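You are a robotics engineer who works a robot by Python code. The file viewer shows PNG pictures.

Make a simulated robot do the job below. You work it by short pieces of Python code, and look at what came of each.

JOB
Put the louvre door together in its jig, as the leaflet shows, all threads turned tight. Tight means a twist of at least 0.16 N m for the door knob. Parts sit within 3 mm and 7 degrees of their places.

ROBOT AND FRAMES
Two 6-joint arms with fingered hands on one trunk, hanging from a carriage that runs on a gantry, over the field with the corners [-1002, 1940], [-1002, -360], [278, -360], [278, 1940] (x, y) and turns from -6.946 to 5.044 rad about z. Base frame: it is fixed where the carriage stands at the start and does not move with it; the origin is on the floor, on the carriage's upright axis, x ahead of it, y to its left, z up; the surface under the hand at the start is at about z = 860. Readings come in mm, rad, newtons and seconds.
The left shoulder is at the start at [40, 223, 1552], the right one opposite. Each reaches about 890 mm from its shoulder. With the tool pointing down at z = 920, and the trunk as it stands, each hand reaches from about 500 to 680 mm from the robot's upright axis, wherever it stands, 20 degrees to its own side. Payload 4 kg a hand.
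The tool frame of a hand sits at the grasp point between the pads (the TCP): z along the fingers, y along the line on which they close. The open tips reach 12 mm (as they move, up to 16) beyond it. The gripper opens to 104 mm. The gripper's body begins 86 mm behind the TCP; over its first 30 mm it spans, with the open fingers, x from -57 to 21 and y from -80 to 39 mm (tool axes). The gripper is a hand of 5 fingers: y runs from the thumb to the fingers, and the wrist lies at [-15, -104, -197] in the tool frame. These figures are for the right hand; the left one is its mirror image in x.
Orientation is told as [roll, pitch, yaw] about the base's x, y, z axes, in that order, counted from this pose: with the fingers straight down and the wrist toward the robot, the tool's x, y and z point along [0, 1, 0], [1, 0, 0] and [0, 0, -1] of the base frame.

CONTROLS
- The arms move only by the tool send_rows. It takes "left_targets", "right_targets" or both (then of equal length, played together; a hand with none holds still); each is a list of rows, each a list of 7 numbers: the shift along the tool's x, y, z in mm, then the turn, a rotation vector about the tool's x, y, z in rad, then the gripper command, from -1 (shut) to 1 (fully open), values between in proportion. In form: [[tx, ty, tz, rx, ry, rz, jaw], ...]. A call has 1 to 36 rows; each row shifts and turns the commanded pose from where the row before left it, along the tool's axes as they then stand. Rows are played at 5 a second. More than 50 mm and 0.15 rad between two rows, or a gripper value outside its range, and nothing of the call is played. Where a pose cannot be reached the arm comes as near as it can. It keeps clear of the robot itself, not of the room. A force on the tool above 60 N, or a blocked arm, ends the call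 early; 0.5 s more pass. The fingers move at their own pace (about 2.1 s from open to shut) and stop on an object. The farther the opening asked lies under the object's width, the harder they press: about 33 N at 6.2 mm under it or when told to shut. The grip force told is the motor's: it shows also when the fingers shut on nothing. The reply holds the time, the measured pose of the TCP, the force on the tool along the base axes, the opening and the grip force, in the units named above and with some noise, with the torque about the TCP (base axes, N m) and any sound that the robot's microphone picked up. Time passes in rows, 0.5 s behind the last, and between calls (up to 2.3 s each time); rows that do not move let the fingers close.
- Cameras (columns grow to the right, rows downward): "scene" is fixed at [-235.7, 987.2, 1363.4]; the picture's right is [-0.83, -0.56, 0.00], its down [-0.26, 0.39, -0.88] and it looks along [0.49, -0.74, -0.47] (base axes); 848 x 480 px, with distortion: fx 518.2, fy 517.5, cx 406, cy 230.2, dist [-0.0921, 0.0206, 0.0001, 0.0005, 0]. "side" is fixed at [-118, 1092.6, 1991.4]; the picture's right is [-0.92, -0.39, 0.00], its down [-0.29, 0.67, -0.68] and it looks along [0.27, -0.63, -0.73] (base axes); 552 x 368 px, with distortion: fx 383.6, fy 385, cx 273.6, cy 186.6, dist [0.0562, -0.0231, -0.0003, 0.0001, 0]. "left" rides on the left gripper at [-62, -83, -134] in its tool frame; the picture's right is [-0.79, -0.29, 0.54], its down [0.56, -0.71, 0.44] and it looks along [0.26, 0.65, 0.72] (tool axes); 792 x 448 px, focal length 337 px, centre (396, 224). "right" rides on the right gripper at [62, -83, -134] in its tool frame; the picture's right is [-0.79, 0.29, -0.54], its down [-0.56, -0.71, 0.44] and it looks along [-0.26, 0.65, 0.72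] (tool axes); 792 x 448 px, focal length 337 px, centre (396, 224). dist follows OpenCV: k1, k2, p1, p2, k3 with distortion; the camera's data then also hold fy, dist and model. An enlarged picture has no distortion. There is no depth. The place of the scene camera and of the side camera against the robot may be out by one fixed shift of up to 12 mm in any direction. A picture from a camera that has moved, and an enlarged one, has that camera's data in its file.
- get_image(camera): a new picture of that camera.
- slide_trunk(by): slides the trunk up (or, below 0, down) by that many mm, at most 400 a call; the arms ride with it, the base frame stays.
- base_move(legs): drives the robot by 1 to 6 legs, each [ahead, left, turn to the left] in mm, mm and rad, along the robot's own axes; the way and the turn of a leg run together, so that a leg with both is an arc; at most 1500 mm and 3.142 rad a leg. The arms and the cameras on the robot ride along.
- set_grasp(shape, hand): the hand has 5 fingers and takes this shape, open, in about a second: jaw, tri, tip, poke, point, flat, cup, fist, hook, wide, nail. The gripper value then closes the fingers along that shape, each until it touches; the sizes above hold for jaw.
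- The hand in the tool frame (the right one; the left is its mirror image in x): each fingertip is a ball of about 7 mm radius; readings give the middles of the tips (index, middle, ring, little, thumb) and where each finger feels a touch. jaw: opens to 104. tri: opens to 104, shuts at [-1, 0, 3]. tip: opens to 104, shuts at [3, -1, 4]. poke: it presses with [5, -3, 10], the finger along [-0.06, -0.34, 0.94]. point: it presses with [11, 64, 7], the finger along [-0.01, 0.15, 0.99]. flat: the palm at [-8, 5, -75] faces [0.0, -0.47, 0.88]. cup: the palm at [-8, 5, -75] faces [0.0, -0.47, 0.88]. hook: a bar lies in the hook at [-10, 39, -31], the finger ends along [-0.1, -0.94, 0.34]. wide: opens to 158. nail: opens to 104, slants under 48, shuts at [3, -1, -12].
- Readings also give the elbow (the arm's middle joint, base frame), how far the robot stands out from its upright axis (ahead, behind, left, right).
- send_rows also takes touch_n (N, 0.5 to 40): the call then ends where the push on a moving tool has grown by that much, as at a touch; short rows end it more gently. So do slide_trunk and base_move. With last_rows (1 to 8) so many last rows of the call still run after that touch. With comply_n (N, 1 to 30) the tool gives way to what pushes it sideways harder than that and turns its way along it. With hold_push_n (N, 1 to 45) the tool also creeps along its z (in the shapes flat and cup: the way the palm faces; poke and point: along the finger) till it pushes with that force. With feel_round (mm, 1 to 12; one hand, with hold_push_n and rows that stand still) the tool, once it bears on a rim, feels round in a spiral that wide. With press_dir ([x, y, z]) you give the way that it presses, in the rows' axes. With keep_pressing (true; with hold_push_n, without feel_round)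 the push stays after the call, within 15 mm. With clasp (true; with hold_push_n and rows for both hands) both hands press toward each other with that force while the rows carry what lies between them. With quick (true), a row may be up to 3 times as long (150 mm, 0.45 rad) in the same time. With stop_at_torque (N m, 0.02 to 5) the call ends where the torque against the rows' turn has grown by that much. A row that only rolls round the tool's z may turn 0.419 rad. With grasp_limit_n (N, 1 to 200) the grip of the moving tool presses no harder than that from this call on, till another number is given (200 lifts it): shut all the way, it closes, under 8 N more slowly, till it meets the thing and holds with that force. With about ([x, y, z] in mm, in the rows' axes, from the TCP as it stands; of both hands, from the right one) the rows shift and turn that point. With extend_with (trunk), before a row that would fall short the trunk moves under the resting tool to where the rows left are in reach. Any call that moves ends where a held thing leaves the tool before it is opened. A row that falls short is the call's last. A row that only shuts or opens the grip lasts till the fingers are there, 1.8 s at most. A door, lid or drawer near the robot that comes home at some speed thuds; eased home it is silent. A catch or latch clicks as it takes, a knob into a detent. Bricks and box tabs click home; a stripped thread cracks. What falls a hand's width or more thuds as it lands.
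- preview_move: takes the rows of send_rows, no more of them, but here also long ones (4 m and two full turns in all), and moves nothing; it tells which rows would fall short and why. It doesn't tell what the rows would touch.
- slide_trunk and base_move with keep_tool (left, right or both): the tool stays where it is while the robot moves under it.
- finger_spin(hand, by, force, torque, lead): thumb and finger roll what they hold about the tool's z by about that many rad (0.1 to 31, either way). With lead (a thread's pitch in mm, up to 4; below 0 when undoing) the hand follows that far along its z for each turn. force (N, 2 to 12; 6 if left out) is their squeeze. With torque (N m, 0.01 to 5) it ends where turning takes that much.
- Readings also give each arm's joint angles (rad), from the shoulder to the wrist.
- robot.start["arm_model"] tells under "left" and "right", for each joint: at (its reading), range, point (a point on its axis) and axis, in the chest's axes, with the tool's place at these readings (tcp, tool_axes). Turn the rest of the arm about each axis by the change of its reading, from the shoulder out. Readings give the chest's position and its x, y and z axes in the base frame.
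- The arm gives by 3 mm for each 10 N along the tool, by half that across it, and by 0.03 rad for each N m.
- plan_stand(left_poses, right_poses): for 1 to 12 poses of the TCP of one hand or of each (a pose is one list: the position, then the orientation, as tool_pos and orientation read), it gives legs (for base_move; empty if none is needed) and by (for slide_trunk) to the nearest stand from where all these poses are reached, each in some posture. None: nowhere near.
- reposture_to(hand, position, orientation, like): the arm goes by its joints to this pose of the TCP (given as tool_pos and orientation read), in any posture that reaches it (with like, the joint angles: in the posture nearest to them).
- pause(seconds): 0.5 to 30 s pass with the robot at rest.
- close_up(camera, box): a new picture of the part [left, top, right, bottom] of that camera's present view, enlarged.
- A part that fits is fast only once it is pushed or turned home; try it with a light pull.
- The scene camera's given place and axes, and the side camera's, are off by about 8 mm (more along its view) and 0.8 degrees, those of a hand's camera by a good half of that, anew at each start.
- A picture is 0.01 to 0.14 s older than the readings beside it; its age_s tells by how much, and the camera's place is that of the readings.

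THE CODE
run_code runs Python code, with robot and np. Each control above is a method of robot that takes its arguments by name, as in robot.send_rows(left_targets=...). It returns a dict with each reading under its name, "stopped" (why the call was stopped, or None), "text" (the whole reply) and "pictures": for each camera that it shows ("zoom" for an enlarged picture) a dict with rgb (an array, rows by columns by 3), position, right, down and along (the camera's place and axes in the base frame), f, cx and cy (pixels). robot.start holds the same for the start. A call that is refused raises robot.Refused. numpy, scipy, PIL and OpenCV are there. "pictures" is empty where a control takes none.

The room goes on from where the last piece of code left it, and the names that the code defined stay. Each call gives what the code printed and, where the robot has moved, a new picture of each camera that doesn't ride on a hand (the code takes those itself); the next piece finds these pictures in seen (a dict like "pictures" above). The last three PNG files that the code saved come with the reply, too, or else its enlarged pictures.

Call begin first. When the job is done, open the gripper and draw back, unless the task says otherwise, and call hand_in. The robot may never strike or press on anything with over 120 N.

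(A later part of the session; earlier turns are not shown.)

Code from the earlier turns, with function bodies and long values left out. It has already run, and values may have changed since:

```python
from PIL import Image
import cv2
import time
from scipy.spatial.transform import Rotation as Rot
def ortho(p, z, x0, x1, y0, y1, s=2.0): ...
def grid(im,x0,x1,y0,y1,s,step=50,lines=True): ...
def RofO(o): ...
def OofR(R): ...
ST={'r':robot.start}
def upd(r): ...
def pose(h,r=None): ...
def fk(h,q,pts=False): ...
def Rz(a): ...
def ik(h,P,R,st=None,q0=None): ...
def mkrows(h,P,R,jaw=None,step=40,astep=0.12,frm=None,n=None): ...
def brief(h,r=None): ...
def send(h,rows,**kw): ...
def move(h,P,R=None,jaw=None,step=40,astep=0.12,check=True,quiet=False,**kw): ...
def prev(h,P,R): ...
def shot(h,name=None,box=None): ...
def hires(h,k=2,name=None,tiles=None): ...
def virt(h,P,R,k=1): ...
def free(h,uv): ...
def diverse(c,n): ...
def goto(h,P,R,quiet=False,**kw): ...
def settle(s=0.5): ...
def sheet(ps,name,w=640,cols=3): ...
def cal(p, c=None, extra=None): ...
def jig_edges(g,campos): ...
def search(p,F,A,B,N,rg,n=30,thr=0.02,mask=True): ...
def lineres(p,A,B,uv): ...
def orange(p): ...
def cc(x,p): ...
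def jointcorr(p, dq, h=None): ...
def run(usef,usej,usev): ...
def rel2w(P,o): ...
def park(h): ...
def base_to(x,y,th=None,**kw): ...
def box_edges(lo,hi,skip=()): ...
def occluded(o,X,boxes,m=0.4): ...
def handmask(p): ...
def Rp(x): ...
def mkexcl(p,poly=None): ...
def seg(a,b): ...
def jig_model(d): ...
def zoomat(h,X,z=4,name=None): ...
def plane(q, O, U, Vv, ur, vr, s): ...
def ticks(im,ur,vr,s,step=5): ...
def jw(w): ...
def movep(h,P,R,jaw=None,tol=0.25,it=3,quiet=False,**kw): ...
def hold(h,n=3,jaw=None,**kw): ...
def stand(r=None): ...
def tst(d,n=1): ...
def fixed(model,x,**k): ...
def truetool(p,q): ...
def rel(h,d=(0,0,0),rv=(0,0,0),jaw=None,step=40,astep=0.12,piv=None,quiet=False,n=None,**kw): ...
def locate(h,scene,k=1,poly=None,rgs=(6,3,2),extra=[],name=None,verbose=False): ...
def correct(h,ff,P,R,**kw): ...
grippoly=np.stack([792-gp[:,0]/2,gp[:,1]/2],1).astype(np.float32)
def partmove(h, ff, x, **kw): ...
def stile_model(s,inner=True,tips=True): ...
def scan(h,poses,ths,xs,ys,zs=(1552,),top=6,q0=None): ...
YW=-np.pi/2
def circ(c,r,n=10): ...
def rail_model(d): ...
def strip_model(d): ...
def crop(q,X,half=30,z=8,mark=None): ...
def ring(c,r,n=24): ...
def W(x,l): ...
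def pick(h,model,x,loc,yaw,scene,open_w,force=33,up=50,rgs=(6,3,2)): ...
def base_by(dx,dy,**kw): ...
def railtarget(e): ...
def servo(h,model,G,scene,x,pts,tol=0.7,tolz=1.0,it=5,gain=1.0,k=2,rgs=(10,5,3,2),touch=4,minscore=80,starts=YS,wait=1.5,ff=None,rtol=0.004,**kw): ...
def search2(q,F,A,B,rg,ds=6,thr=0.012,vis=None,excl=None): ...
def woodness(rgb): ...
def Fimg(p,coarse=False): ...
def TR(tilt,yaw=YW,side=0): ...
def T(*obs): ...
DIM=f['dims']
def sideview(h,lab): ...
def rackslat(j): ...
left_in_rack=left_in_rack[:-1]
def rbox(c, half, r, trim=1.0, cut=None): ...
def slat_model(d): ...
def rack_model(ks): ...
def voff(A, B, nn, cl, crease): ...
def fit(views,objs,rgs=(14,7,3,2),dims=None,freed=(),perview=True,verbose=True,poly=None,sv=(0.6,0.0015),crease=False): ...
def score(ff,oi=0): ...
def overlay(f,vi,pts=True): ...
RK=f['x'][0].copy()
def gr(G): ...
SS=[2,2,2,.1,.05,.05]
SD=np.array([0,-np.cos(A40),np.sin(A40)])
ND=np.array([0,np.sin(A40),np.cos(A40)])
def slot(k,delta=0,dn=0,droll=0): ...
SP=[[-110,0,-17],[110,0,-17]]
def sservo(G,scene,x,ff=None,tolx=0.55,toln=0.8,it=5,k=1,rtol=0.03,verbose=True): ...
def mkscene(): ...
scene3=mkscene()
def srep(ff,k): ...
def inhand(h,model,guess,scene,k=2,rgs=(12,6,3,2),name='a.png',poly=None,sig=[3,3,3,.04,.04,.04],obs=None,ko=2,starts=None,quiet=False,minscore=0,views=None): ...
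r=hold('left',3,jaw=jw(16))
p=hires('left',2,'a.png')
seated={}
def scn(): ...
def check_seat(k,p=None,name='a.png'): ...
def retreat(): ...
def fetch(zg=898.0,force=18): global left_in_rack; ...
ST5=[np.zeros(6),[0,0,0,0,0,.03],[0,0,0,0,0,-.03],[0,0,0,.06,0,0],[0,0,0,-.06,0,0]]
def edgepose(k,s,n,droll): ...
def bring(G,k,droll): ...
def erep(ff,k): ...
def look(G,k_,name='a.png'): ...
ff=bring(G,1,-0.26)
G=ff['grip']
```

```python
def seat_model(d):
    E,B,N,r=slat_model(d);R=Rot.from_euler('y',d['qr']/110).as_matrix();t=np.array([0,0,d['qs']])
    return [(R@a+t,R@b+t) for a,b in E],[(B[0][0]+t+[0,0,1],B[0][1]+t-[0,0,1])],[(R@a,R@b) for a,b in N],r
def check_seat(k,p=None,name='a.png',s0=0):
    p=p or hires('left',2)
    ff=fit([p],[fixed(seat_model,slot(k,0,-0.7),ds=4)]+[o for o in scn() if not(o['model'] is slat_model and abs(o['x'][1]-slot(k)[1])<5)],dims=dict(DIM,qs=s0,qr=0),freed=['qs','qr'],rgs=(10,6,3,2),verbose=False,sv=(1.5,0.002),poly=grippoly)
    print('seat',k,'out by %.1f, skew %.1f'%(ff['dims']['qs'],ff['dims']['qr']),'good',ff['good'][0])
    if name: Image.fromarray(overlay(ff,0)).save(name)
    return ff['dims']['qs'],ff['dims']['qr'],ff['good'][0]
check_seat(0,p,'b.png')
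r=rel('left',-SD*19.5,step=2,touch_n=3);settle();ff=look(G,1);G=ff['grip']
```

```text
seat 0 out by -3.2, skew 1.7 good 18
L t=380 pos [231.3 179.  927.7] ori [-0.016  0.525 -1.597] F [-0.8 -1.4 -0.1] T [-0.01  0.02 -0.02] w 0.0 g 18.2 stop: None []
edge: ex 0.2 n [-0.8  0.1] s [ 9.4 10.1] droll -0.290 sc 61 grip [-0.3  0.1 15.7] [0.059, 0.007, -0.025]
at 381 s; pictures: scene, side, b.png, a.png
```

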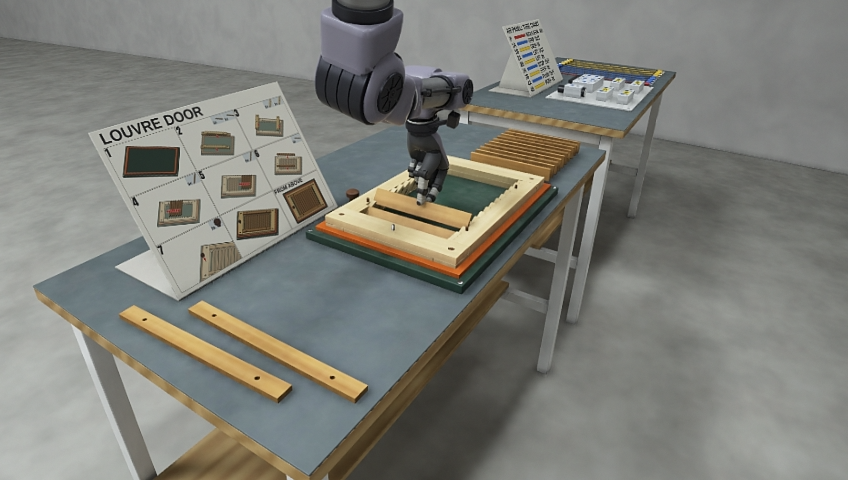

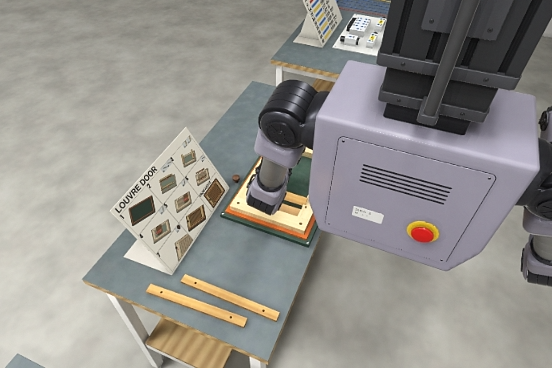

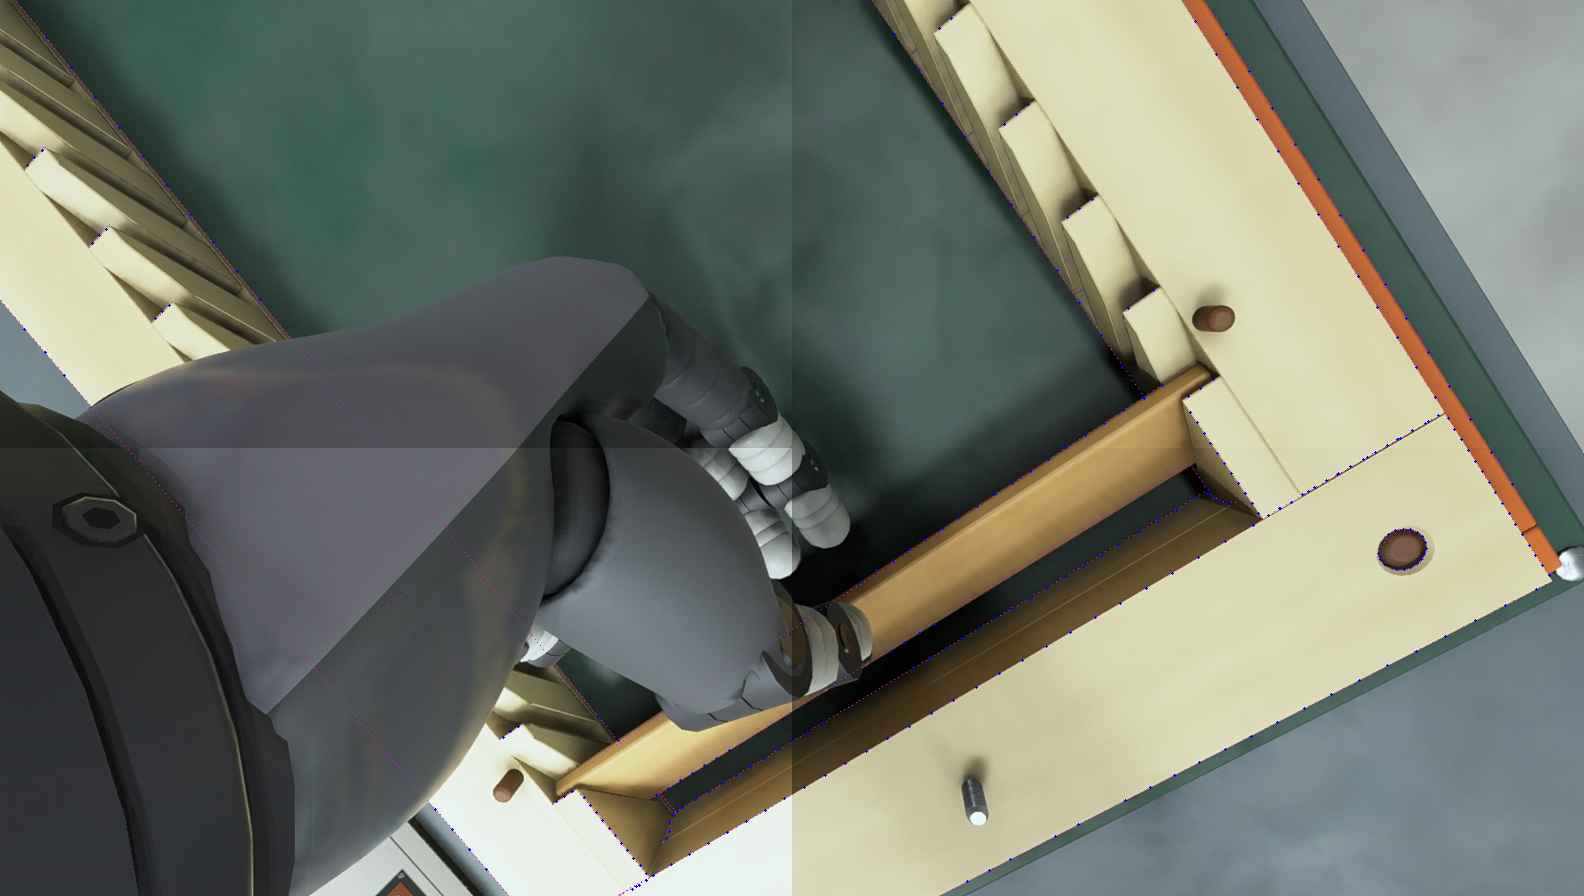

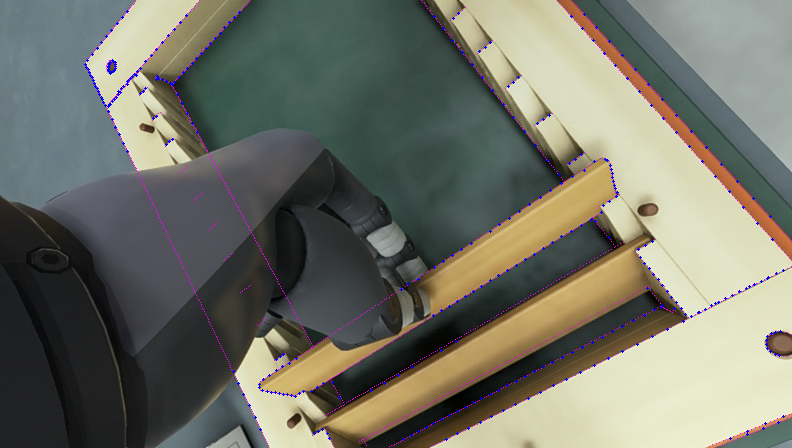

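```python
r=hold('left',3,jaw=jw(13));settle(1);brief('left')
p1=hires('left',2,'a.png')
retreat();goto('left',[225,110,990],TR(0.3,YW,-0.25));settle();p2=hires('left',2,'b.png')
```

```text
L t=383 pos [231.4 179.3 927.8] ori [-0.016  0.527 -1.597] F [0.28 0.03 0.09] T [ 0.    0.03 -0.03] w 12.3 g 0.1 stop: None []
L t=386 pos [225.  110.9 991.5] ori [ 0.259  0.294 -1.493] F [-0.2  1.  -0.9] T [ 0.03 -0.02 -0.01] w 12.3 g 0.0 stop: None []
at 387 s; pictures: scene, side, a.png, b.png
```

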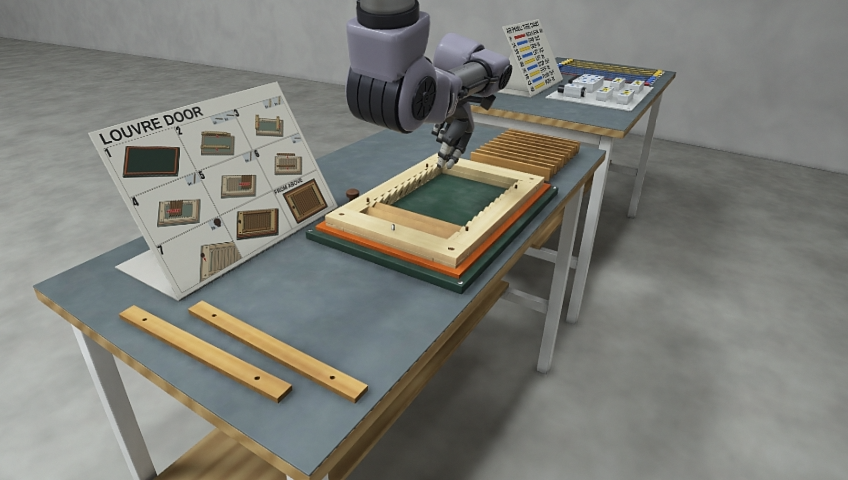

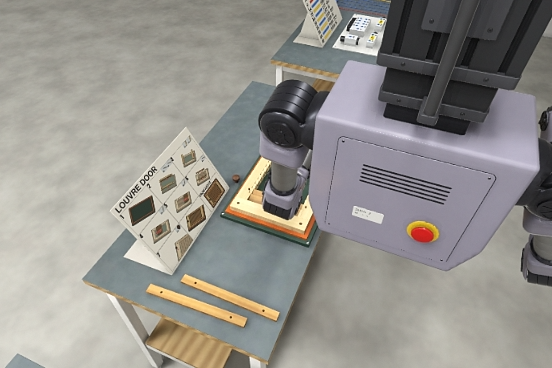

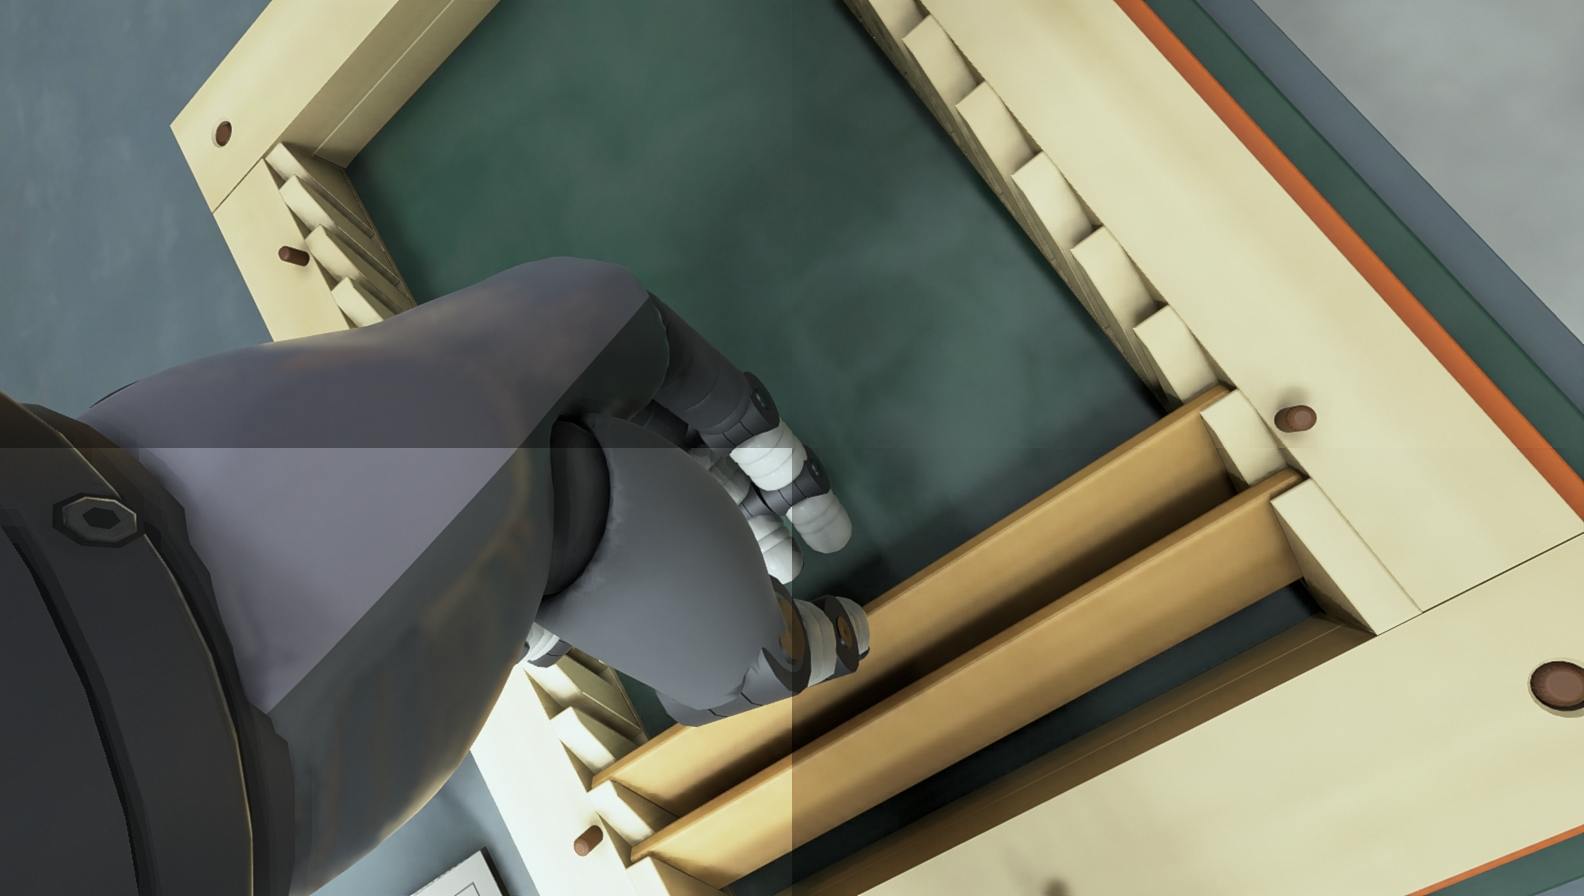

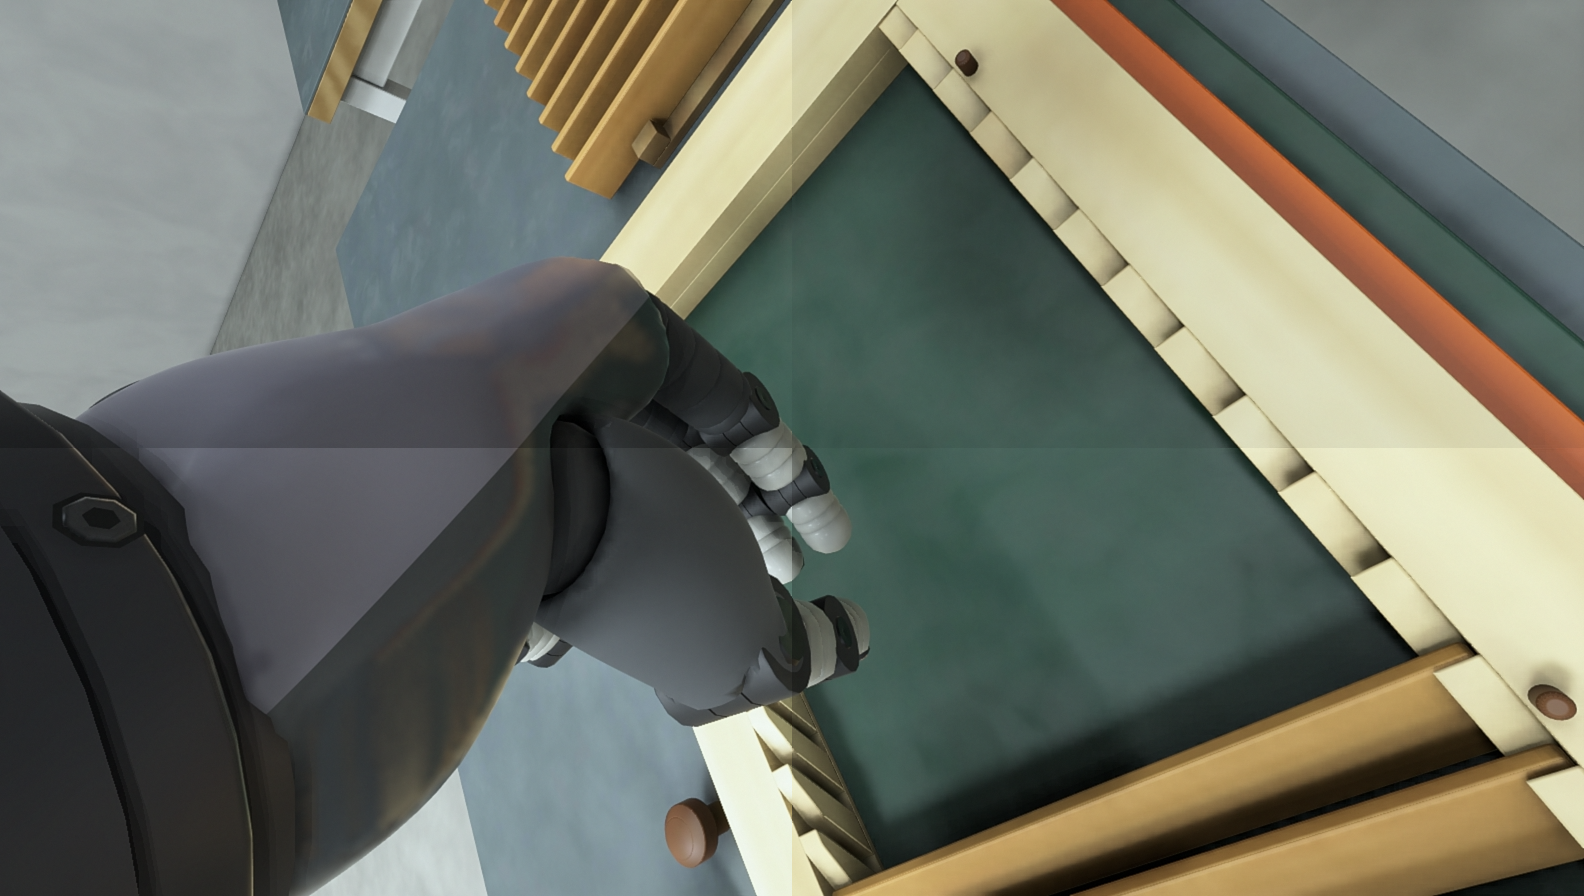

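```python
def top_model(d):
    E,B,N,r=slat_model(d);idx=[i for i,(a,b) in enumerate(E) if abs(a[0]-b[0])>100 and a[2]>0]
    return [(E[i][0]*[0.9,1,1],E[i][1]*[0.9,1,1]) for i in idx],B,[N[i] for i in idx],r
goto('left',[235,150,960],TR(-0.15));settle();p3=hires('left',2)
objs=[dict(model=top_model,x=slot(k,0,-0.7),free=[0,1,1,0,0,0],ds=4) for k in(0,1)]+scene3
f=fit([p1,p2,p3],objs,dims=DIM,rgs=(8,4,2),sv=(1.5,0.002),poly=grippoly,crease=True)
for k in(0,1): e=f['x'][k][:3]-slot(k)[:3];print('n',e@ND,'s',e@SD)
Image.fromarray(overlay(f,0)[300:,500:]).save('a.png');Image.fromarray(overlay(f,2)[300:,500:]).save('b.png')
```

```text
L t=388 pos [234.5 150.6 961. ] ori [ 0.001 -0.156 -1.567] F [-1.1 -1.  -0.4] T [-0.01  0.01 -0.01] w 12.5 g 0.1 stop: None []
pts 985 med 0.19 {}
 obj 0 [233.14 232.88 891.69] [0.8727, 0.0, -0.0008] good 132 of 145 sd [0.0, 0.024, 0.107, 0.0, 0.0, 0.0]
 obj 1 [233.14 204.75 889.12] [0.8727, 0.0, -0.0008] good 106 of 114 sd [0.0, 0.022, 0.106, 0.0, 0.0, 0.0]
 view corr [[0.6, -0.2, 0.1, 1.0, 0.2, -1.8], [-0.1, -0.0, -0.3, 1.4, -0.4, -1.9], [0.2, 1.5, -0.1, 0.6, -0.4, -1.3]]
n -0.4335457307130342 s -1.6023097517516662
n -3.7706610470531365 s -1.6227105238194757
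at 389 s; pictures: scene, side, a.png, b.png
```

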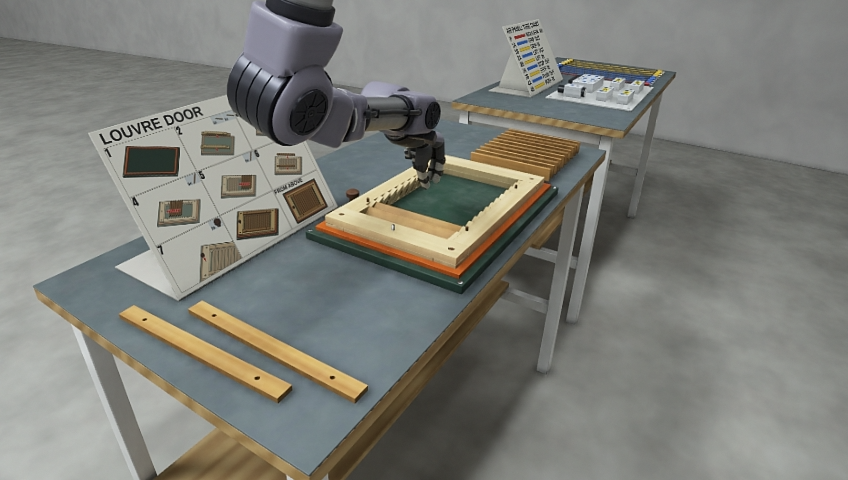

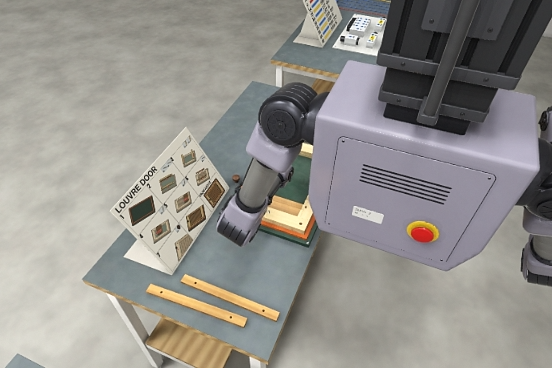

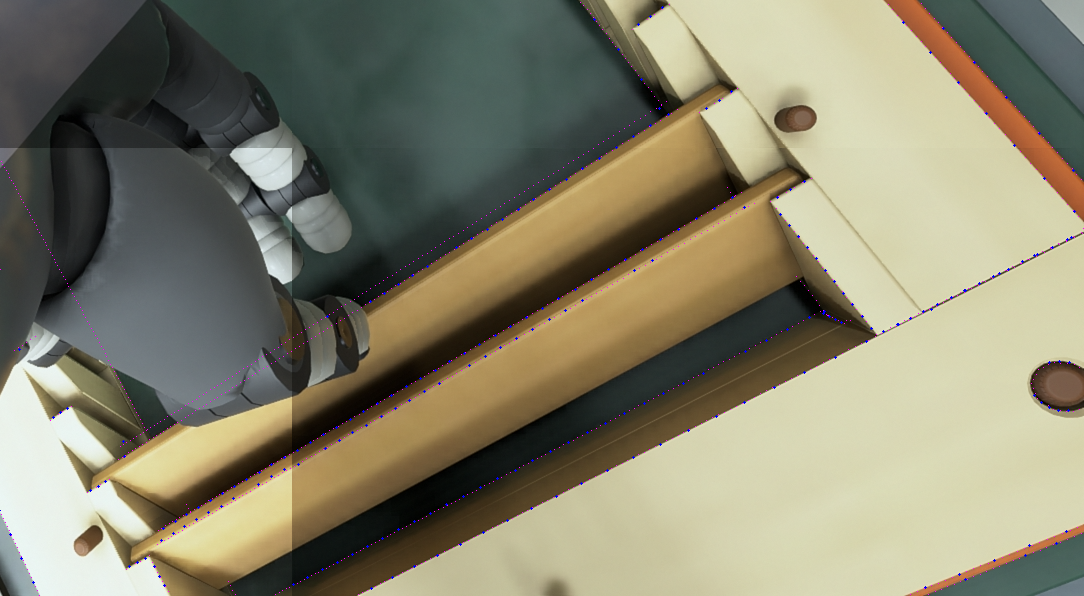

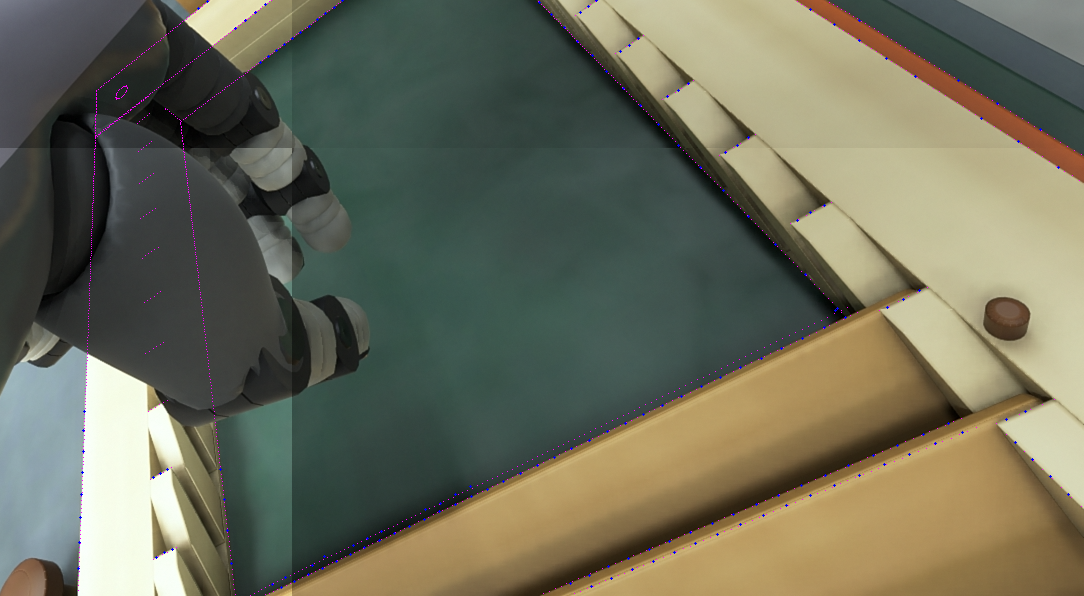

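```python
SEAT=(-1.6,-0.5);seated={0:slot(0,*SEAT),1:slot(1,*SEAT)}
def scn(): return scene3+[fixed(top_model,x,rg=3,ds=10) for k,x in seated.items() if k>=max(seated)-2]
def seat_model(d):
    E,B,N,r=top_model(d);R=Rot.from_euler('y',d['qr']/110).as_matrix();t=np.array([0,0,d['qs']])
    return [(R@a+t,R@b+t) for a,b in E],[(B[0][0]+t+[0,0,1],B[0][1]+t-[0,0,1])],[(R@a,R@b) for a,b in N],r
def check_seat(k,p=None,name='a.png',s0=0):
    p=p or hires('left',2)
    ff=fit([p],[fixed(seat_model,slot(k,*SEAT),ds=4)]+scene3,dims=dict(DIM,qs=s0,qr=0),freed=['qs','qr'],rgs=(10,6,3,2),verbose=False,sv=(1.5,0.002),poly=grippoly)
    print('seat',k,'out by %.1f, skew %.1f'%(ff['dims']['qs'],ff['dims']['qr']),'good',ff['good'][0])
    if name: Image.fromarray(overlay(ff,0)[::2,::2] if False else cv2.resize(overlay(ff,0),None,fx=.6,fy=.6,interpolation=cv2.INTER_AREA)).save(name)
    return ff['dims']['qs'],ff['dims']['qr'],ff['good'][0]
print(check_seat(0,p1,None),check_seat(1,p1,None))
def insert(ff,k,sgoal=9.3):
    G=ff['grip'];ex,n,s=erep(ff,k)
    r=rel('left',-SD*(s.mean()-sgoal)-[ex*0.5,0,0],step=2,touch_n=3,quiet=True);settle();ff=look(G,k,None)
    for i in range(3):
        ex,n,s=ff['e']
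        if not ff['ok']: return False,ff
        if s.max()<10.8 and abs(ex)<1.5: return True,ff
        if abs(s[0]-s[1])>6 or abs(ex)>1.5 or s.max()>19: return False,ff
        if abs(s[0]-s[1])>2 or r['stopped']: rel('left',ND*float(np.clip(0.5-n.mean(),-1,1))+SD*1,n=2,touch_n=3,quiet=True);d=s.mean()+1-sgoal
        else: d=s.mean()-sgoal
        r=rel('left',-SD*max(d,1),step=1,touch_n=3,quiet=True);settle();ff=look(ff['grip'],k,None)
    return False,ff
def cycle(k,name='a.png'):
    G=fetch();ff=bring(G,k,-0.26)
    if not ff['conv']: Image.fromarray(overlay(ff,0)).save(name);print('not converged');return False,ff
    ok,ff=insert(ff,k)
    if not ok: Image.fromarray(overlay(ff,0)).save(name);print('not in');return False,ff
    hold('left',3,jaw=jw(13));settle(1);qs,qr,g=check_seat(k,name=name)
    if abs(qs)>1.5 or abs(qr)>1.5 or g<12: print('check seat');return False,ff
    seated[k]=slot(k,*SEAT);retreat();return True,ff
t=time.time()
for k,nm in((2,'a.png'),(3,'b.png')):
    ok,ff=cycle(k,nm)
    if not ok: break
print(time.time()-t)
```

```text
seat 0 out by -0.2, skew 0.2 good 40
seat 1 out by -1.4, skew 0.2 good 20
(np.float64(-0.2346831533558546), np.float64(0.17287738314395634), 40) (np.float64(-1.37834142610257), np.float64(0.23183694067242397), 20)
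stand [-148.8     27.9   1553.      -1.572] None
seen tool [ 207.88 -466.69  919.04] [0.0005, -0.0015, -1.5694] n 182
seen tool [ 207.8  -468.1   897.74] [0.0001, -0.0005, -1.5699] n 164
stand [-148.5    544.8   1553.8     -1.567] None
  0 ex -0.3 en [21.2 15.1] es [14.6  5.3] roll 0.000 grip [0.082, -0.022, -0.015] sc 69
  1 ex 0.1 en [-0.2  0.9] es [-1.1  0.1] roll 0.003 grip [0.086, -0.021, -0.016] sc 69
  2 ex 0.3 en [-0.3 -0.6] es [0.2 0.2] roll -0.003 grip [0.085, -0.022, -0.015] sc 68
edge: ex 0.3 n [ 0.1 -0.2] s [29.2 29.2] droll -0.263 sc 68 grip [-0.4 -0.4 14.4] [0.085, -0.022, -0.015]
edge: ex -0.5 n [-0.4 -0.2] s [9.8 9.6] droll -0.267 sc 63 grip [-0.5 -0.2 14.6] [0.081, -0.023, -0.018]
seat 2 out by -1.4, skew 0.3 good 20
stand [-148.2     59.4   1552.3     -1.569] None
seen tool [ 209.78 -437.87  918.15] [-0.0034, 0.0026, -1.5719] n 184
seen tool [ 207.09 -439.7   898.3 ] [-0.002, 0.0029, -1.5717] n 161
stand [-145.5   523.7  1552.1    -1.57] None
  0 ex 1.3 en [19.7 16.2] es [10.6 10.8] roll -0.016 grip [0.067, 0.016, -0.013] sc 67
  1 ex -0.3 en [-0.4 -0.4] es [-0.5 -0.2] roll 0.009 grip [0.073, 0.019, -0.015] sc 70
edge: ex -0.3 n [0. 0.] s [28.5 28.8] droll -0.251 sc 70 grip [ 0.8 -0.4 15.6] [0.073, 0.019, -0.015]
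edge: ex -0.2 n [-0.4  0.1] s [ 9.4 10.4] droll -0.248 sc 62 grip [ 0.6 -0.3 15.5] [0.077, 0.023, -0.017]
seat 3 out by -0.4, skew 0.2 good 23
122.35748863220215
at 446 s; pictures: scene, side, a.png, b.png
```

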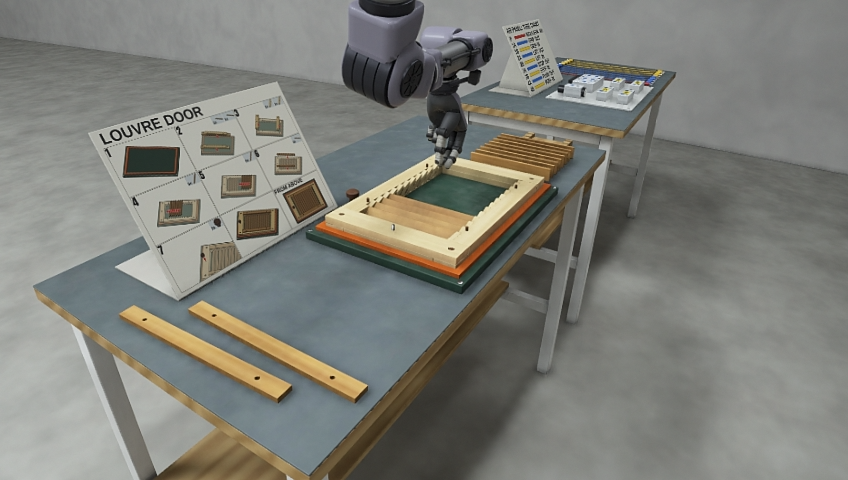

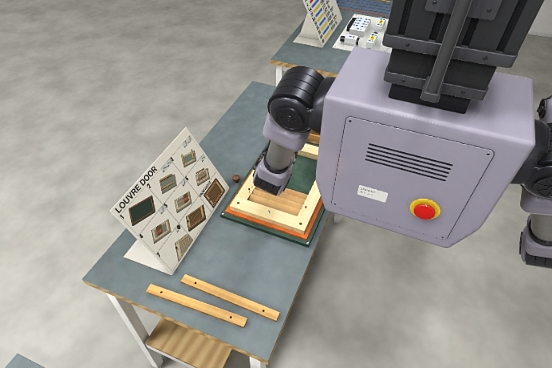

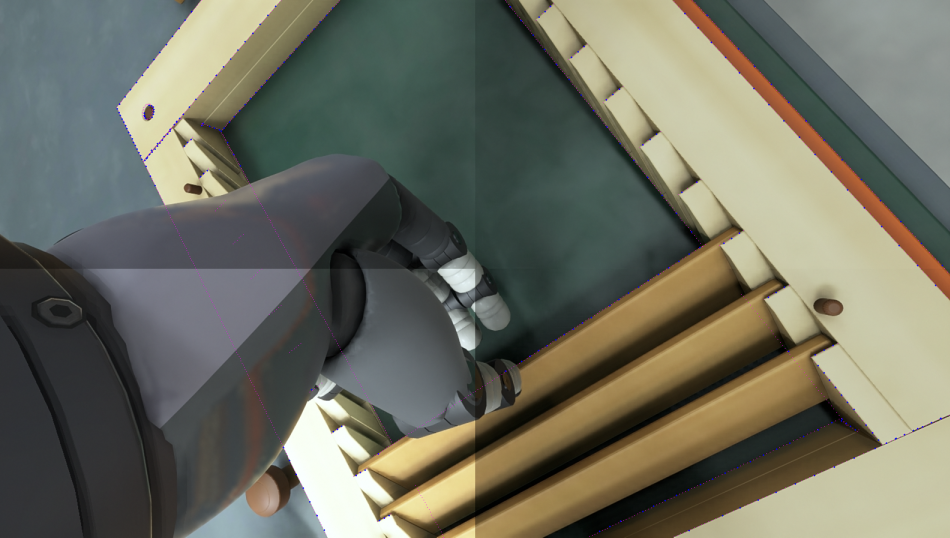

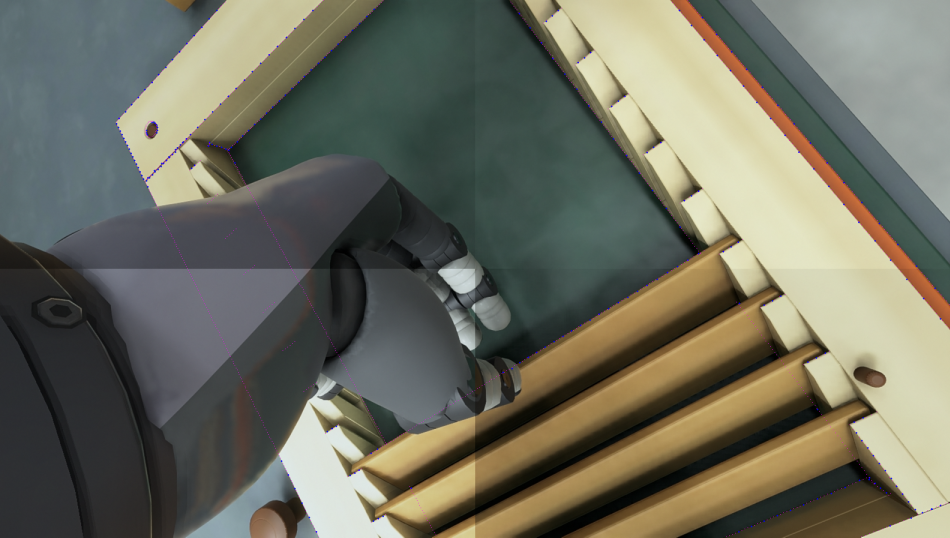

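```python
def cycle(k,name='a.png'):
    G=fetch();ff=bring(G,k,-0.26)
    if not ff['conv']: Image.fromarray(overlay(ff,0)).save(name);print('not converged');return False,ff
    ok,ff=insert(ff,k)
    if not ok: Image.fromarray(overlay(ff,0)).save(name);print('not in');return False,ff
    hold('left',3,jaw=jw(13));settle(1);qs,qr,g=check_seat(k,name=name)
    if not(-2.3<qs<1.2) or abs(qr)>1.5 or g<12: print('check seat');return False,ff
    seated[k]=slot(k,*SEAT);retreat();return True,ff
for k,nm in((4,'a.png'),(5,'b.png'),(6,'c.png')):
    ok,ff=cycle(k,nm)
    if not ok: break
```

```text
stand [-146.8     91.3   1552.1     -1.569] None
seen tool [ 207.46 -407.97  918.54] [0.0018, -0.0061, -1.5729] n 184
seen tool [ 206.9  -410.58  898.67] [0.0006, -0.0057, -1.5739] n 166
stand [-144.8    499.6   1552.      -1.573] None
  0 ex 1.8 en [19.9 13.2] es [ 9.6 14.3] roll -0.022 grip [0.065, 0.032, 0.003] sc 65
  1 ex -0.7 en [-0.1  0.8] es [ 0.3 -2.2] roll 0.007 grip [0.07, 0.019, 0.001] sc 69
  2 ex 0.2 en [-0.  -0.4] es [ 0.1 -0.9] roll 0.007 grip [0.07, 0.019, 0.001] sc 68
edge: ex 0.2 n [0.4 0. ] s [29.1 28.1] droll -0.253 sc 68 grip [ 0.8 -0.5 16.1] [0.07, 0.019, 0.001]
edge: ex -0.5 n [ 0.  -0.1] s [11.5  9.9] droll -0.272 sc 61 grip [ 0.9 -0.4 16.1] [0.051, 0.017, 0.0]
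edge: ex -0.7 n [-0.5 -0.4] s [10.6  8.3] droll -0.273 sc 58 grip [ 0.8 -0.3 16.3] [0.05, 0.014, -0.002]
seat 4 out by -0.5, skew 0.2 good 22
stand [-148.     118.5   1551.8     -1.574] None
seen tool [ 208.17 -379.19  918.37] [-0.0003, 0.0011, -1.5737] n 182
seen tool [ 207.03 -381.44  896.87] [0.0007, 0.0001, -1.574] n 163
seen tool [ 207.59 -382.3   897.89] [0.0002, 0.0017, -1.5741] n 163
stand [-148.1    471.4   1552.8     -1.565] None
  0 ex 0.8 en [13.3 21.8] es [17.   7.2] roll -0.030 grip [0.048, -0.01, -0.081] sc 71
  1 ex 0.2 en [-0.7 -0.7] es [ 0.3 -0.6] roll 0.001 grip [0.052, -0.008, -0.083] sc 75
  2 ex -0.1 en [-0.6  0.5] es [ 0.3 -0.4] roll -0.003 grip [0.048, -0.005, -0.088] sc 73
edge: ex -0.1 n [-0.2  0.9] s [29.3 28.6] droll -0.263 sc 73 grip [-0.   0.3 15. ] [0.048, -0.005, -0.088]
edge: ex -2.0 n [ 2.2 -0.6] s [19.4  7.4] droll -0.240 sc 72 grip [-0.9  0.2 15.1] [0.068, -0.059, -0.085]
not in
at 501 s; pictures: scene, side, a.png, b.png
```

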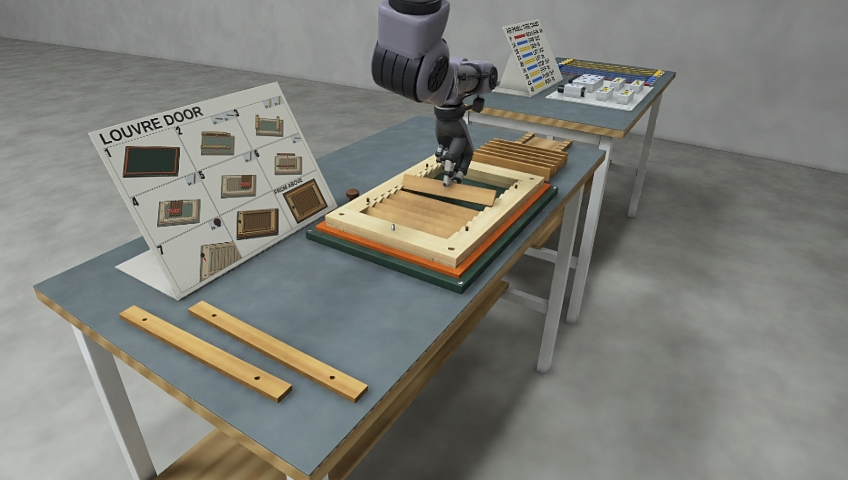

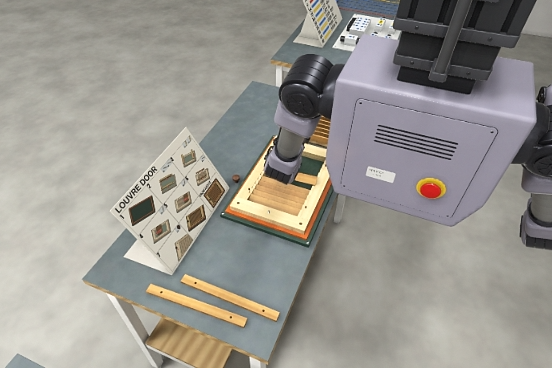

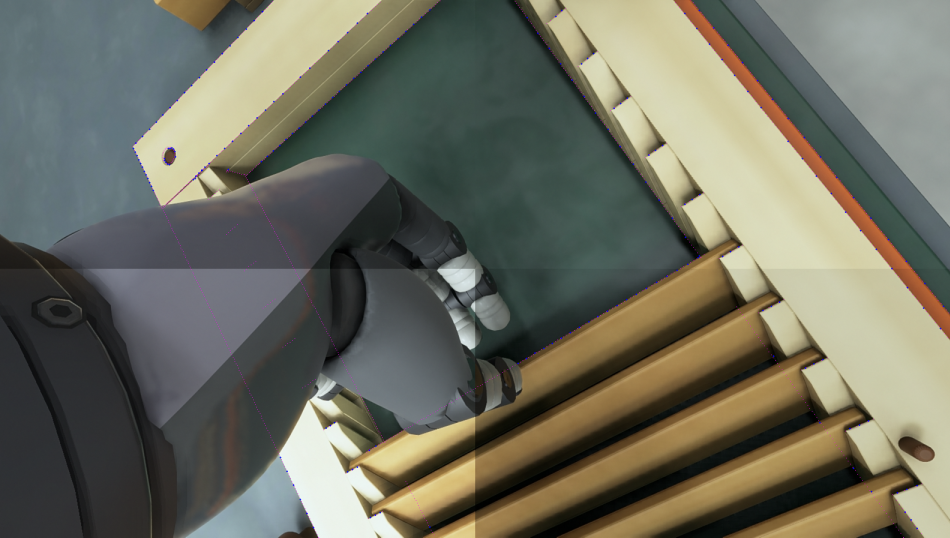

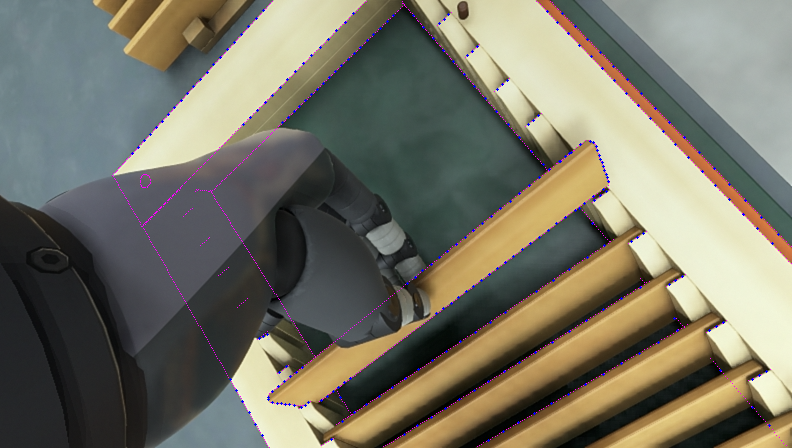

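```python
print(ST['r']['left_touch'],seated.keys())
def redo(ff,k,bias=0.0):
    rel('left',SD*8+[0,0,4],step=2,quiet=True);rel('left',SD*10+[0,0,2],step=4,quiet=True);settle(1)
    ff=inhand('left',slat_model,ff['grip'],scn(),k=1,rgs=(10,6,3,2),sig=SS,starts=ST5+[[0,0,0,0,.04,0],[0,0,0,0,-.04,0]],minscore=60,quiet=True,name=None);ff['ok']=ff['score']>=45
    xt=edgepose(k,27.5,0.4,-0.26);xt[0]+=bias
    return sservo(ff['grip'],scn(),xt,ff=ff,tolx=0.4,toln=0.7,it=7)
ff=redo(ff,5,0.2);print(ff['conv'])
if ff['conv']:
    ok,ff=insert(ff,5);print(ok)
Image.fromarray(overlay(ff,0)).save('a.png')
```

```text
[[-5.8, 2.9, 3.3], [10.5, 0.6, 4.0], None, None, [0.1, -2.7, 2.6]] dict_keys([0, 1, 2, 3, 4])
  0 ex -0.2 en [2.1 7.4] es [7.3 6.3] roll -0.010 grip [0.041, -0.001, -0.107] sc 71
  1 ex 0.2 en [-0.4 -0.6] es [-0.7  0.6] roll -0.001 grip [0.042, -0.0, -0.104] sc 74
True
edge: ex 0.4 n [-0.  -0.2] s [26.8 28.1] droll -0.261 sc 74 grip [-0.1  0.4 15.1] [0.042, -0.0, -0.104]
edge: ex -0.6 n [-0.5 -0.3] s [ 9.5 11. ] droll -0.257 sc 67 grip [-0.1  0.4 15.1] [0.045, 0.0, -0.105]
edge: ex -0.3 n [-0.9 -0.3] s [8.1 9. ] droll -0.264 sc 65 grip [-0.1  0.5 15.1] [0.039, -0.001, -0.108]
True
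at 510 s; pictures: scene, side, a.png
```

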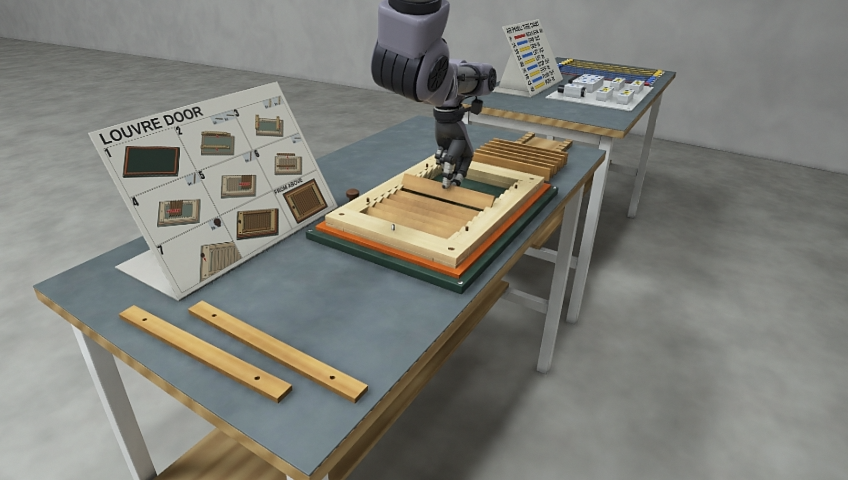

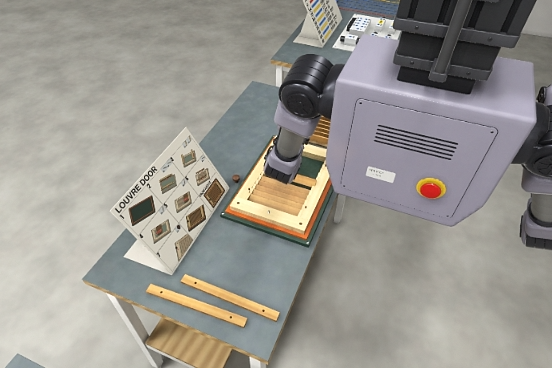

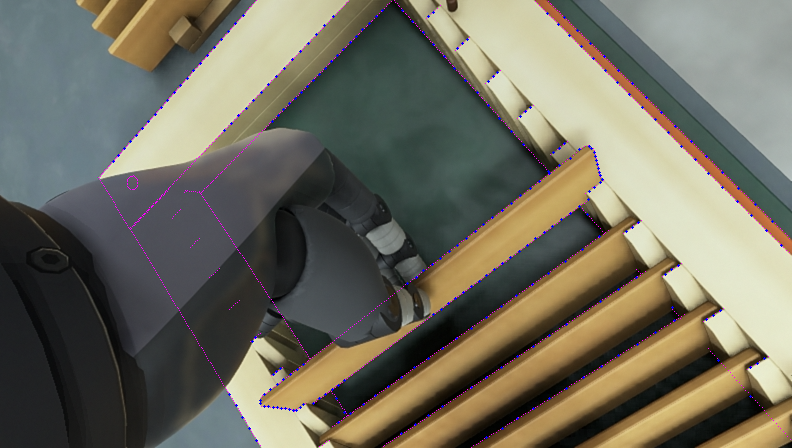

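```python
def finish(k,name):
    hold('left',3,jaw=jw(13));settle(1);qs,qr,g=check_seat(k,name=name)
    if not(-2.3<qs<1.2) or abs(qr)>1.5 or g<12: print('check seat');return False
    seated[k]=slot(k,*SEAT);retreat();return True
def insert(ff,k,sgoal=9.2):
    G=ff['grip'];ex,n,s=erep(ff,k)
    r=rel('left',-SD*(s.mean()-sgoal)+[0.35-ex*0.5,0,0],step=2,touch_n=3,quiet=True);settle();ff=look(G,k,None)
    for i in range(3):
        ex,n,s=ff['e']
        if not ff['ok']: return False,ff
        if s.max()<10.8 and abs(ex)<1.5: return True,ff
        if abs(s[0]-s[1])>6 or abs(ex)>1.5 or s.max()>19: return False,ff
        if abs(s[0]-s[1])>2 or r['stopped']: rel('left',ND*float(np.clip(0.5-n.mean(),-1,1))+SD*1,n=2,touch_n=3,quiet=True);d=s.mean()+1-sgoal
        else: d=s.mean()-sgoal
        r=rel('left',-SD*max(d,1),step=1,touch_n=3,quiet=True);settle();ff=look(ff['grip'],k,None)
    return False,ff
def cycle(k,name='a.png',release=True):
    G=fetch();ff=bring(G,k,-0.26)
    for tr in range(3):
        if not ff['conv']: Image.fromarray(overlay(ff,0)).save(name);print('not converged');return False,ff
        ok,ff=insert(ff,k)
        if ok: break
        if not ff['ok'] or tr==2: Image.fromarray(overlay(ff,0)).save(name);print('not in');return False,ff
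        ff=redo(ff,k,0.2)
    if not release: Image.fromarray(overlay(ff,0)).save(name);return True,ff
    return finish(k,name),ff
if finish(5,'a.png'):
    for k,nm in((6,'b.png'),(7,'c.png')):
        ok,ff=cycle(k,nm)
        if not ok: break
```

```text
seat 5 out by -0.5, skew 0.2 good 22
stand [-147.5    148.9   1552.5     -1.571] None
seen tool [ 207.89 -351.41  919.24] [-0.0016, 0.0041, -1.5739] n 178
seen tool [ 207.8  -352.58  897.88] [-0.0016, 0.004, -1.5741] n 170
stand [-149.1    444.7   1552.4     -1.568] None
  0 ex 1.8 en [16.1 15.6] es [16.1 10.5] roll -0.048 grip [0.03, -0.001, -0.037] sc 70
  1 ex 0.4 en [-5.1  8.9] es [-1.5 -1.9] roll 0.045 grip [0.083, 0.013, -0.098] sc 74
  2 ex -0.3 en [ 5.5 -4.4] es [-0.4 -0.5] roll 0.014 grip [0.09, -0.003, -0.058] sc 72
  3 ex 0.6 en [-0.3  0. ] es [0.5 0. ] roll -0.001 grip [0.089, -0.005, -0.057] sc 72
  4 ex -0.1 en [-1.  -1.1] es [0.4 0.6] roll -0.020 grip [0.07, -0.001, -0.054] sc 72
  5 ex 0.1 en [0.6 0.5] es [-0.8 -0.4] roll -0.021 grip [0.069, -0.001, -0.054] sc 71
edge: ex 0.1 n [1.  0.9] s [28.2 28.6] droll -0.281 sc 71 grip [-0.3  0.1 15.1] [0.069, -0.001, -0.054]
edge: ex -0.0 n [-1.  -0.7] s [10.   9.7] droll -0.345 sc 62 grip [-0.3  0.9 15.2] [0.005, -0.001, -0.057]
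seat 6 out by -1.3, skew 0.1 good 23
stand [-147.6    174.4   1552.9     -1.571] None
seen tool [ 207.45 -323.53  918.01] [-0.0057, -0.0014, -1.5755] n 182
seen tool [ 208.05 -322.91  898.78] [-0.0054, -0.0021, -1.5755] n 172
seen tool [ 206.72 -325.66  897.59] [-0.0045, -0.0017, -1.5759] n 156
stand [-147.7    422.2   1552.      -1.569] None
  0 ex 1.2 en [ 5.1 23.4] es [16.2  8.2] roll -0.071 grip [0.009, 0.017, -0.123] sc 71
  1 ex -0.1 en [-1.4  1.4] es [0.2 1.4] roll 0.002 grip [0.013, 0.021, -0.126] sc 73
  2 ex -0.1 en [ 0.6 -0.1] es [-0.2 -0.5] roll 0.003 grip [0.013, 0.021, -0.126] sc 74
edge: ex -0.1 n [1.  0.3] s [28.8 28.5] droll -0.257 sc 74 grip [ 1.1  1.3 14.8] [0.013, 0.021, -0.126]
edge: ex 0.0 n [-0.5 -0.4] s [10.   8.2] droll -0.273 sc 64 grip [ 1.   1.6 14.9] [-0.002, 0.017, -0.13]
seat 7 out by -0.5, skew 0.2 good 23
at 577 s; pictures: scene, side, a.png, b.png, c.png
```

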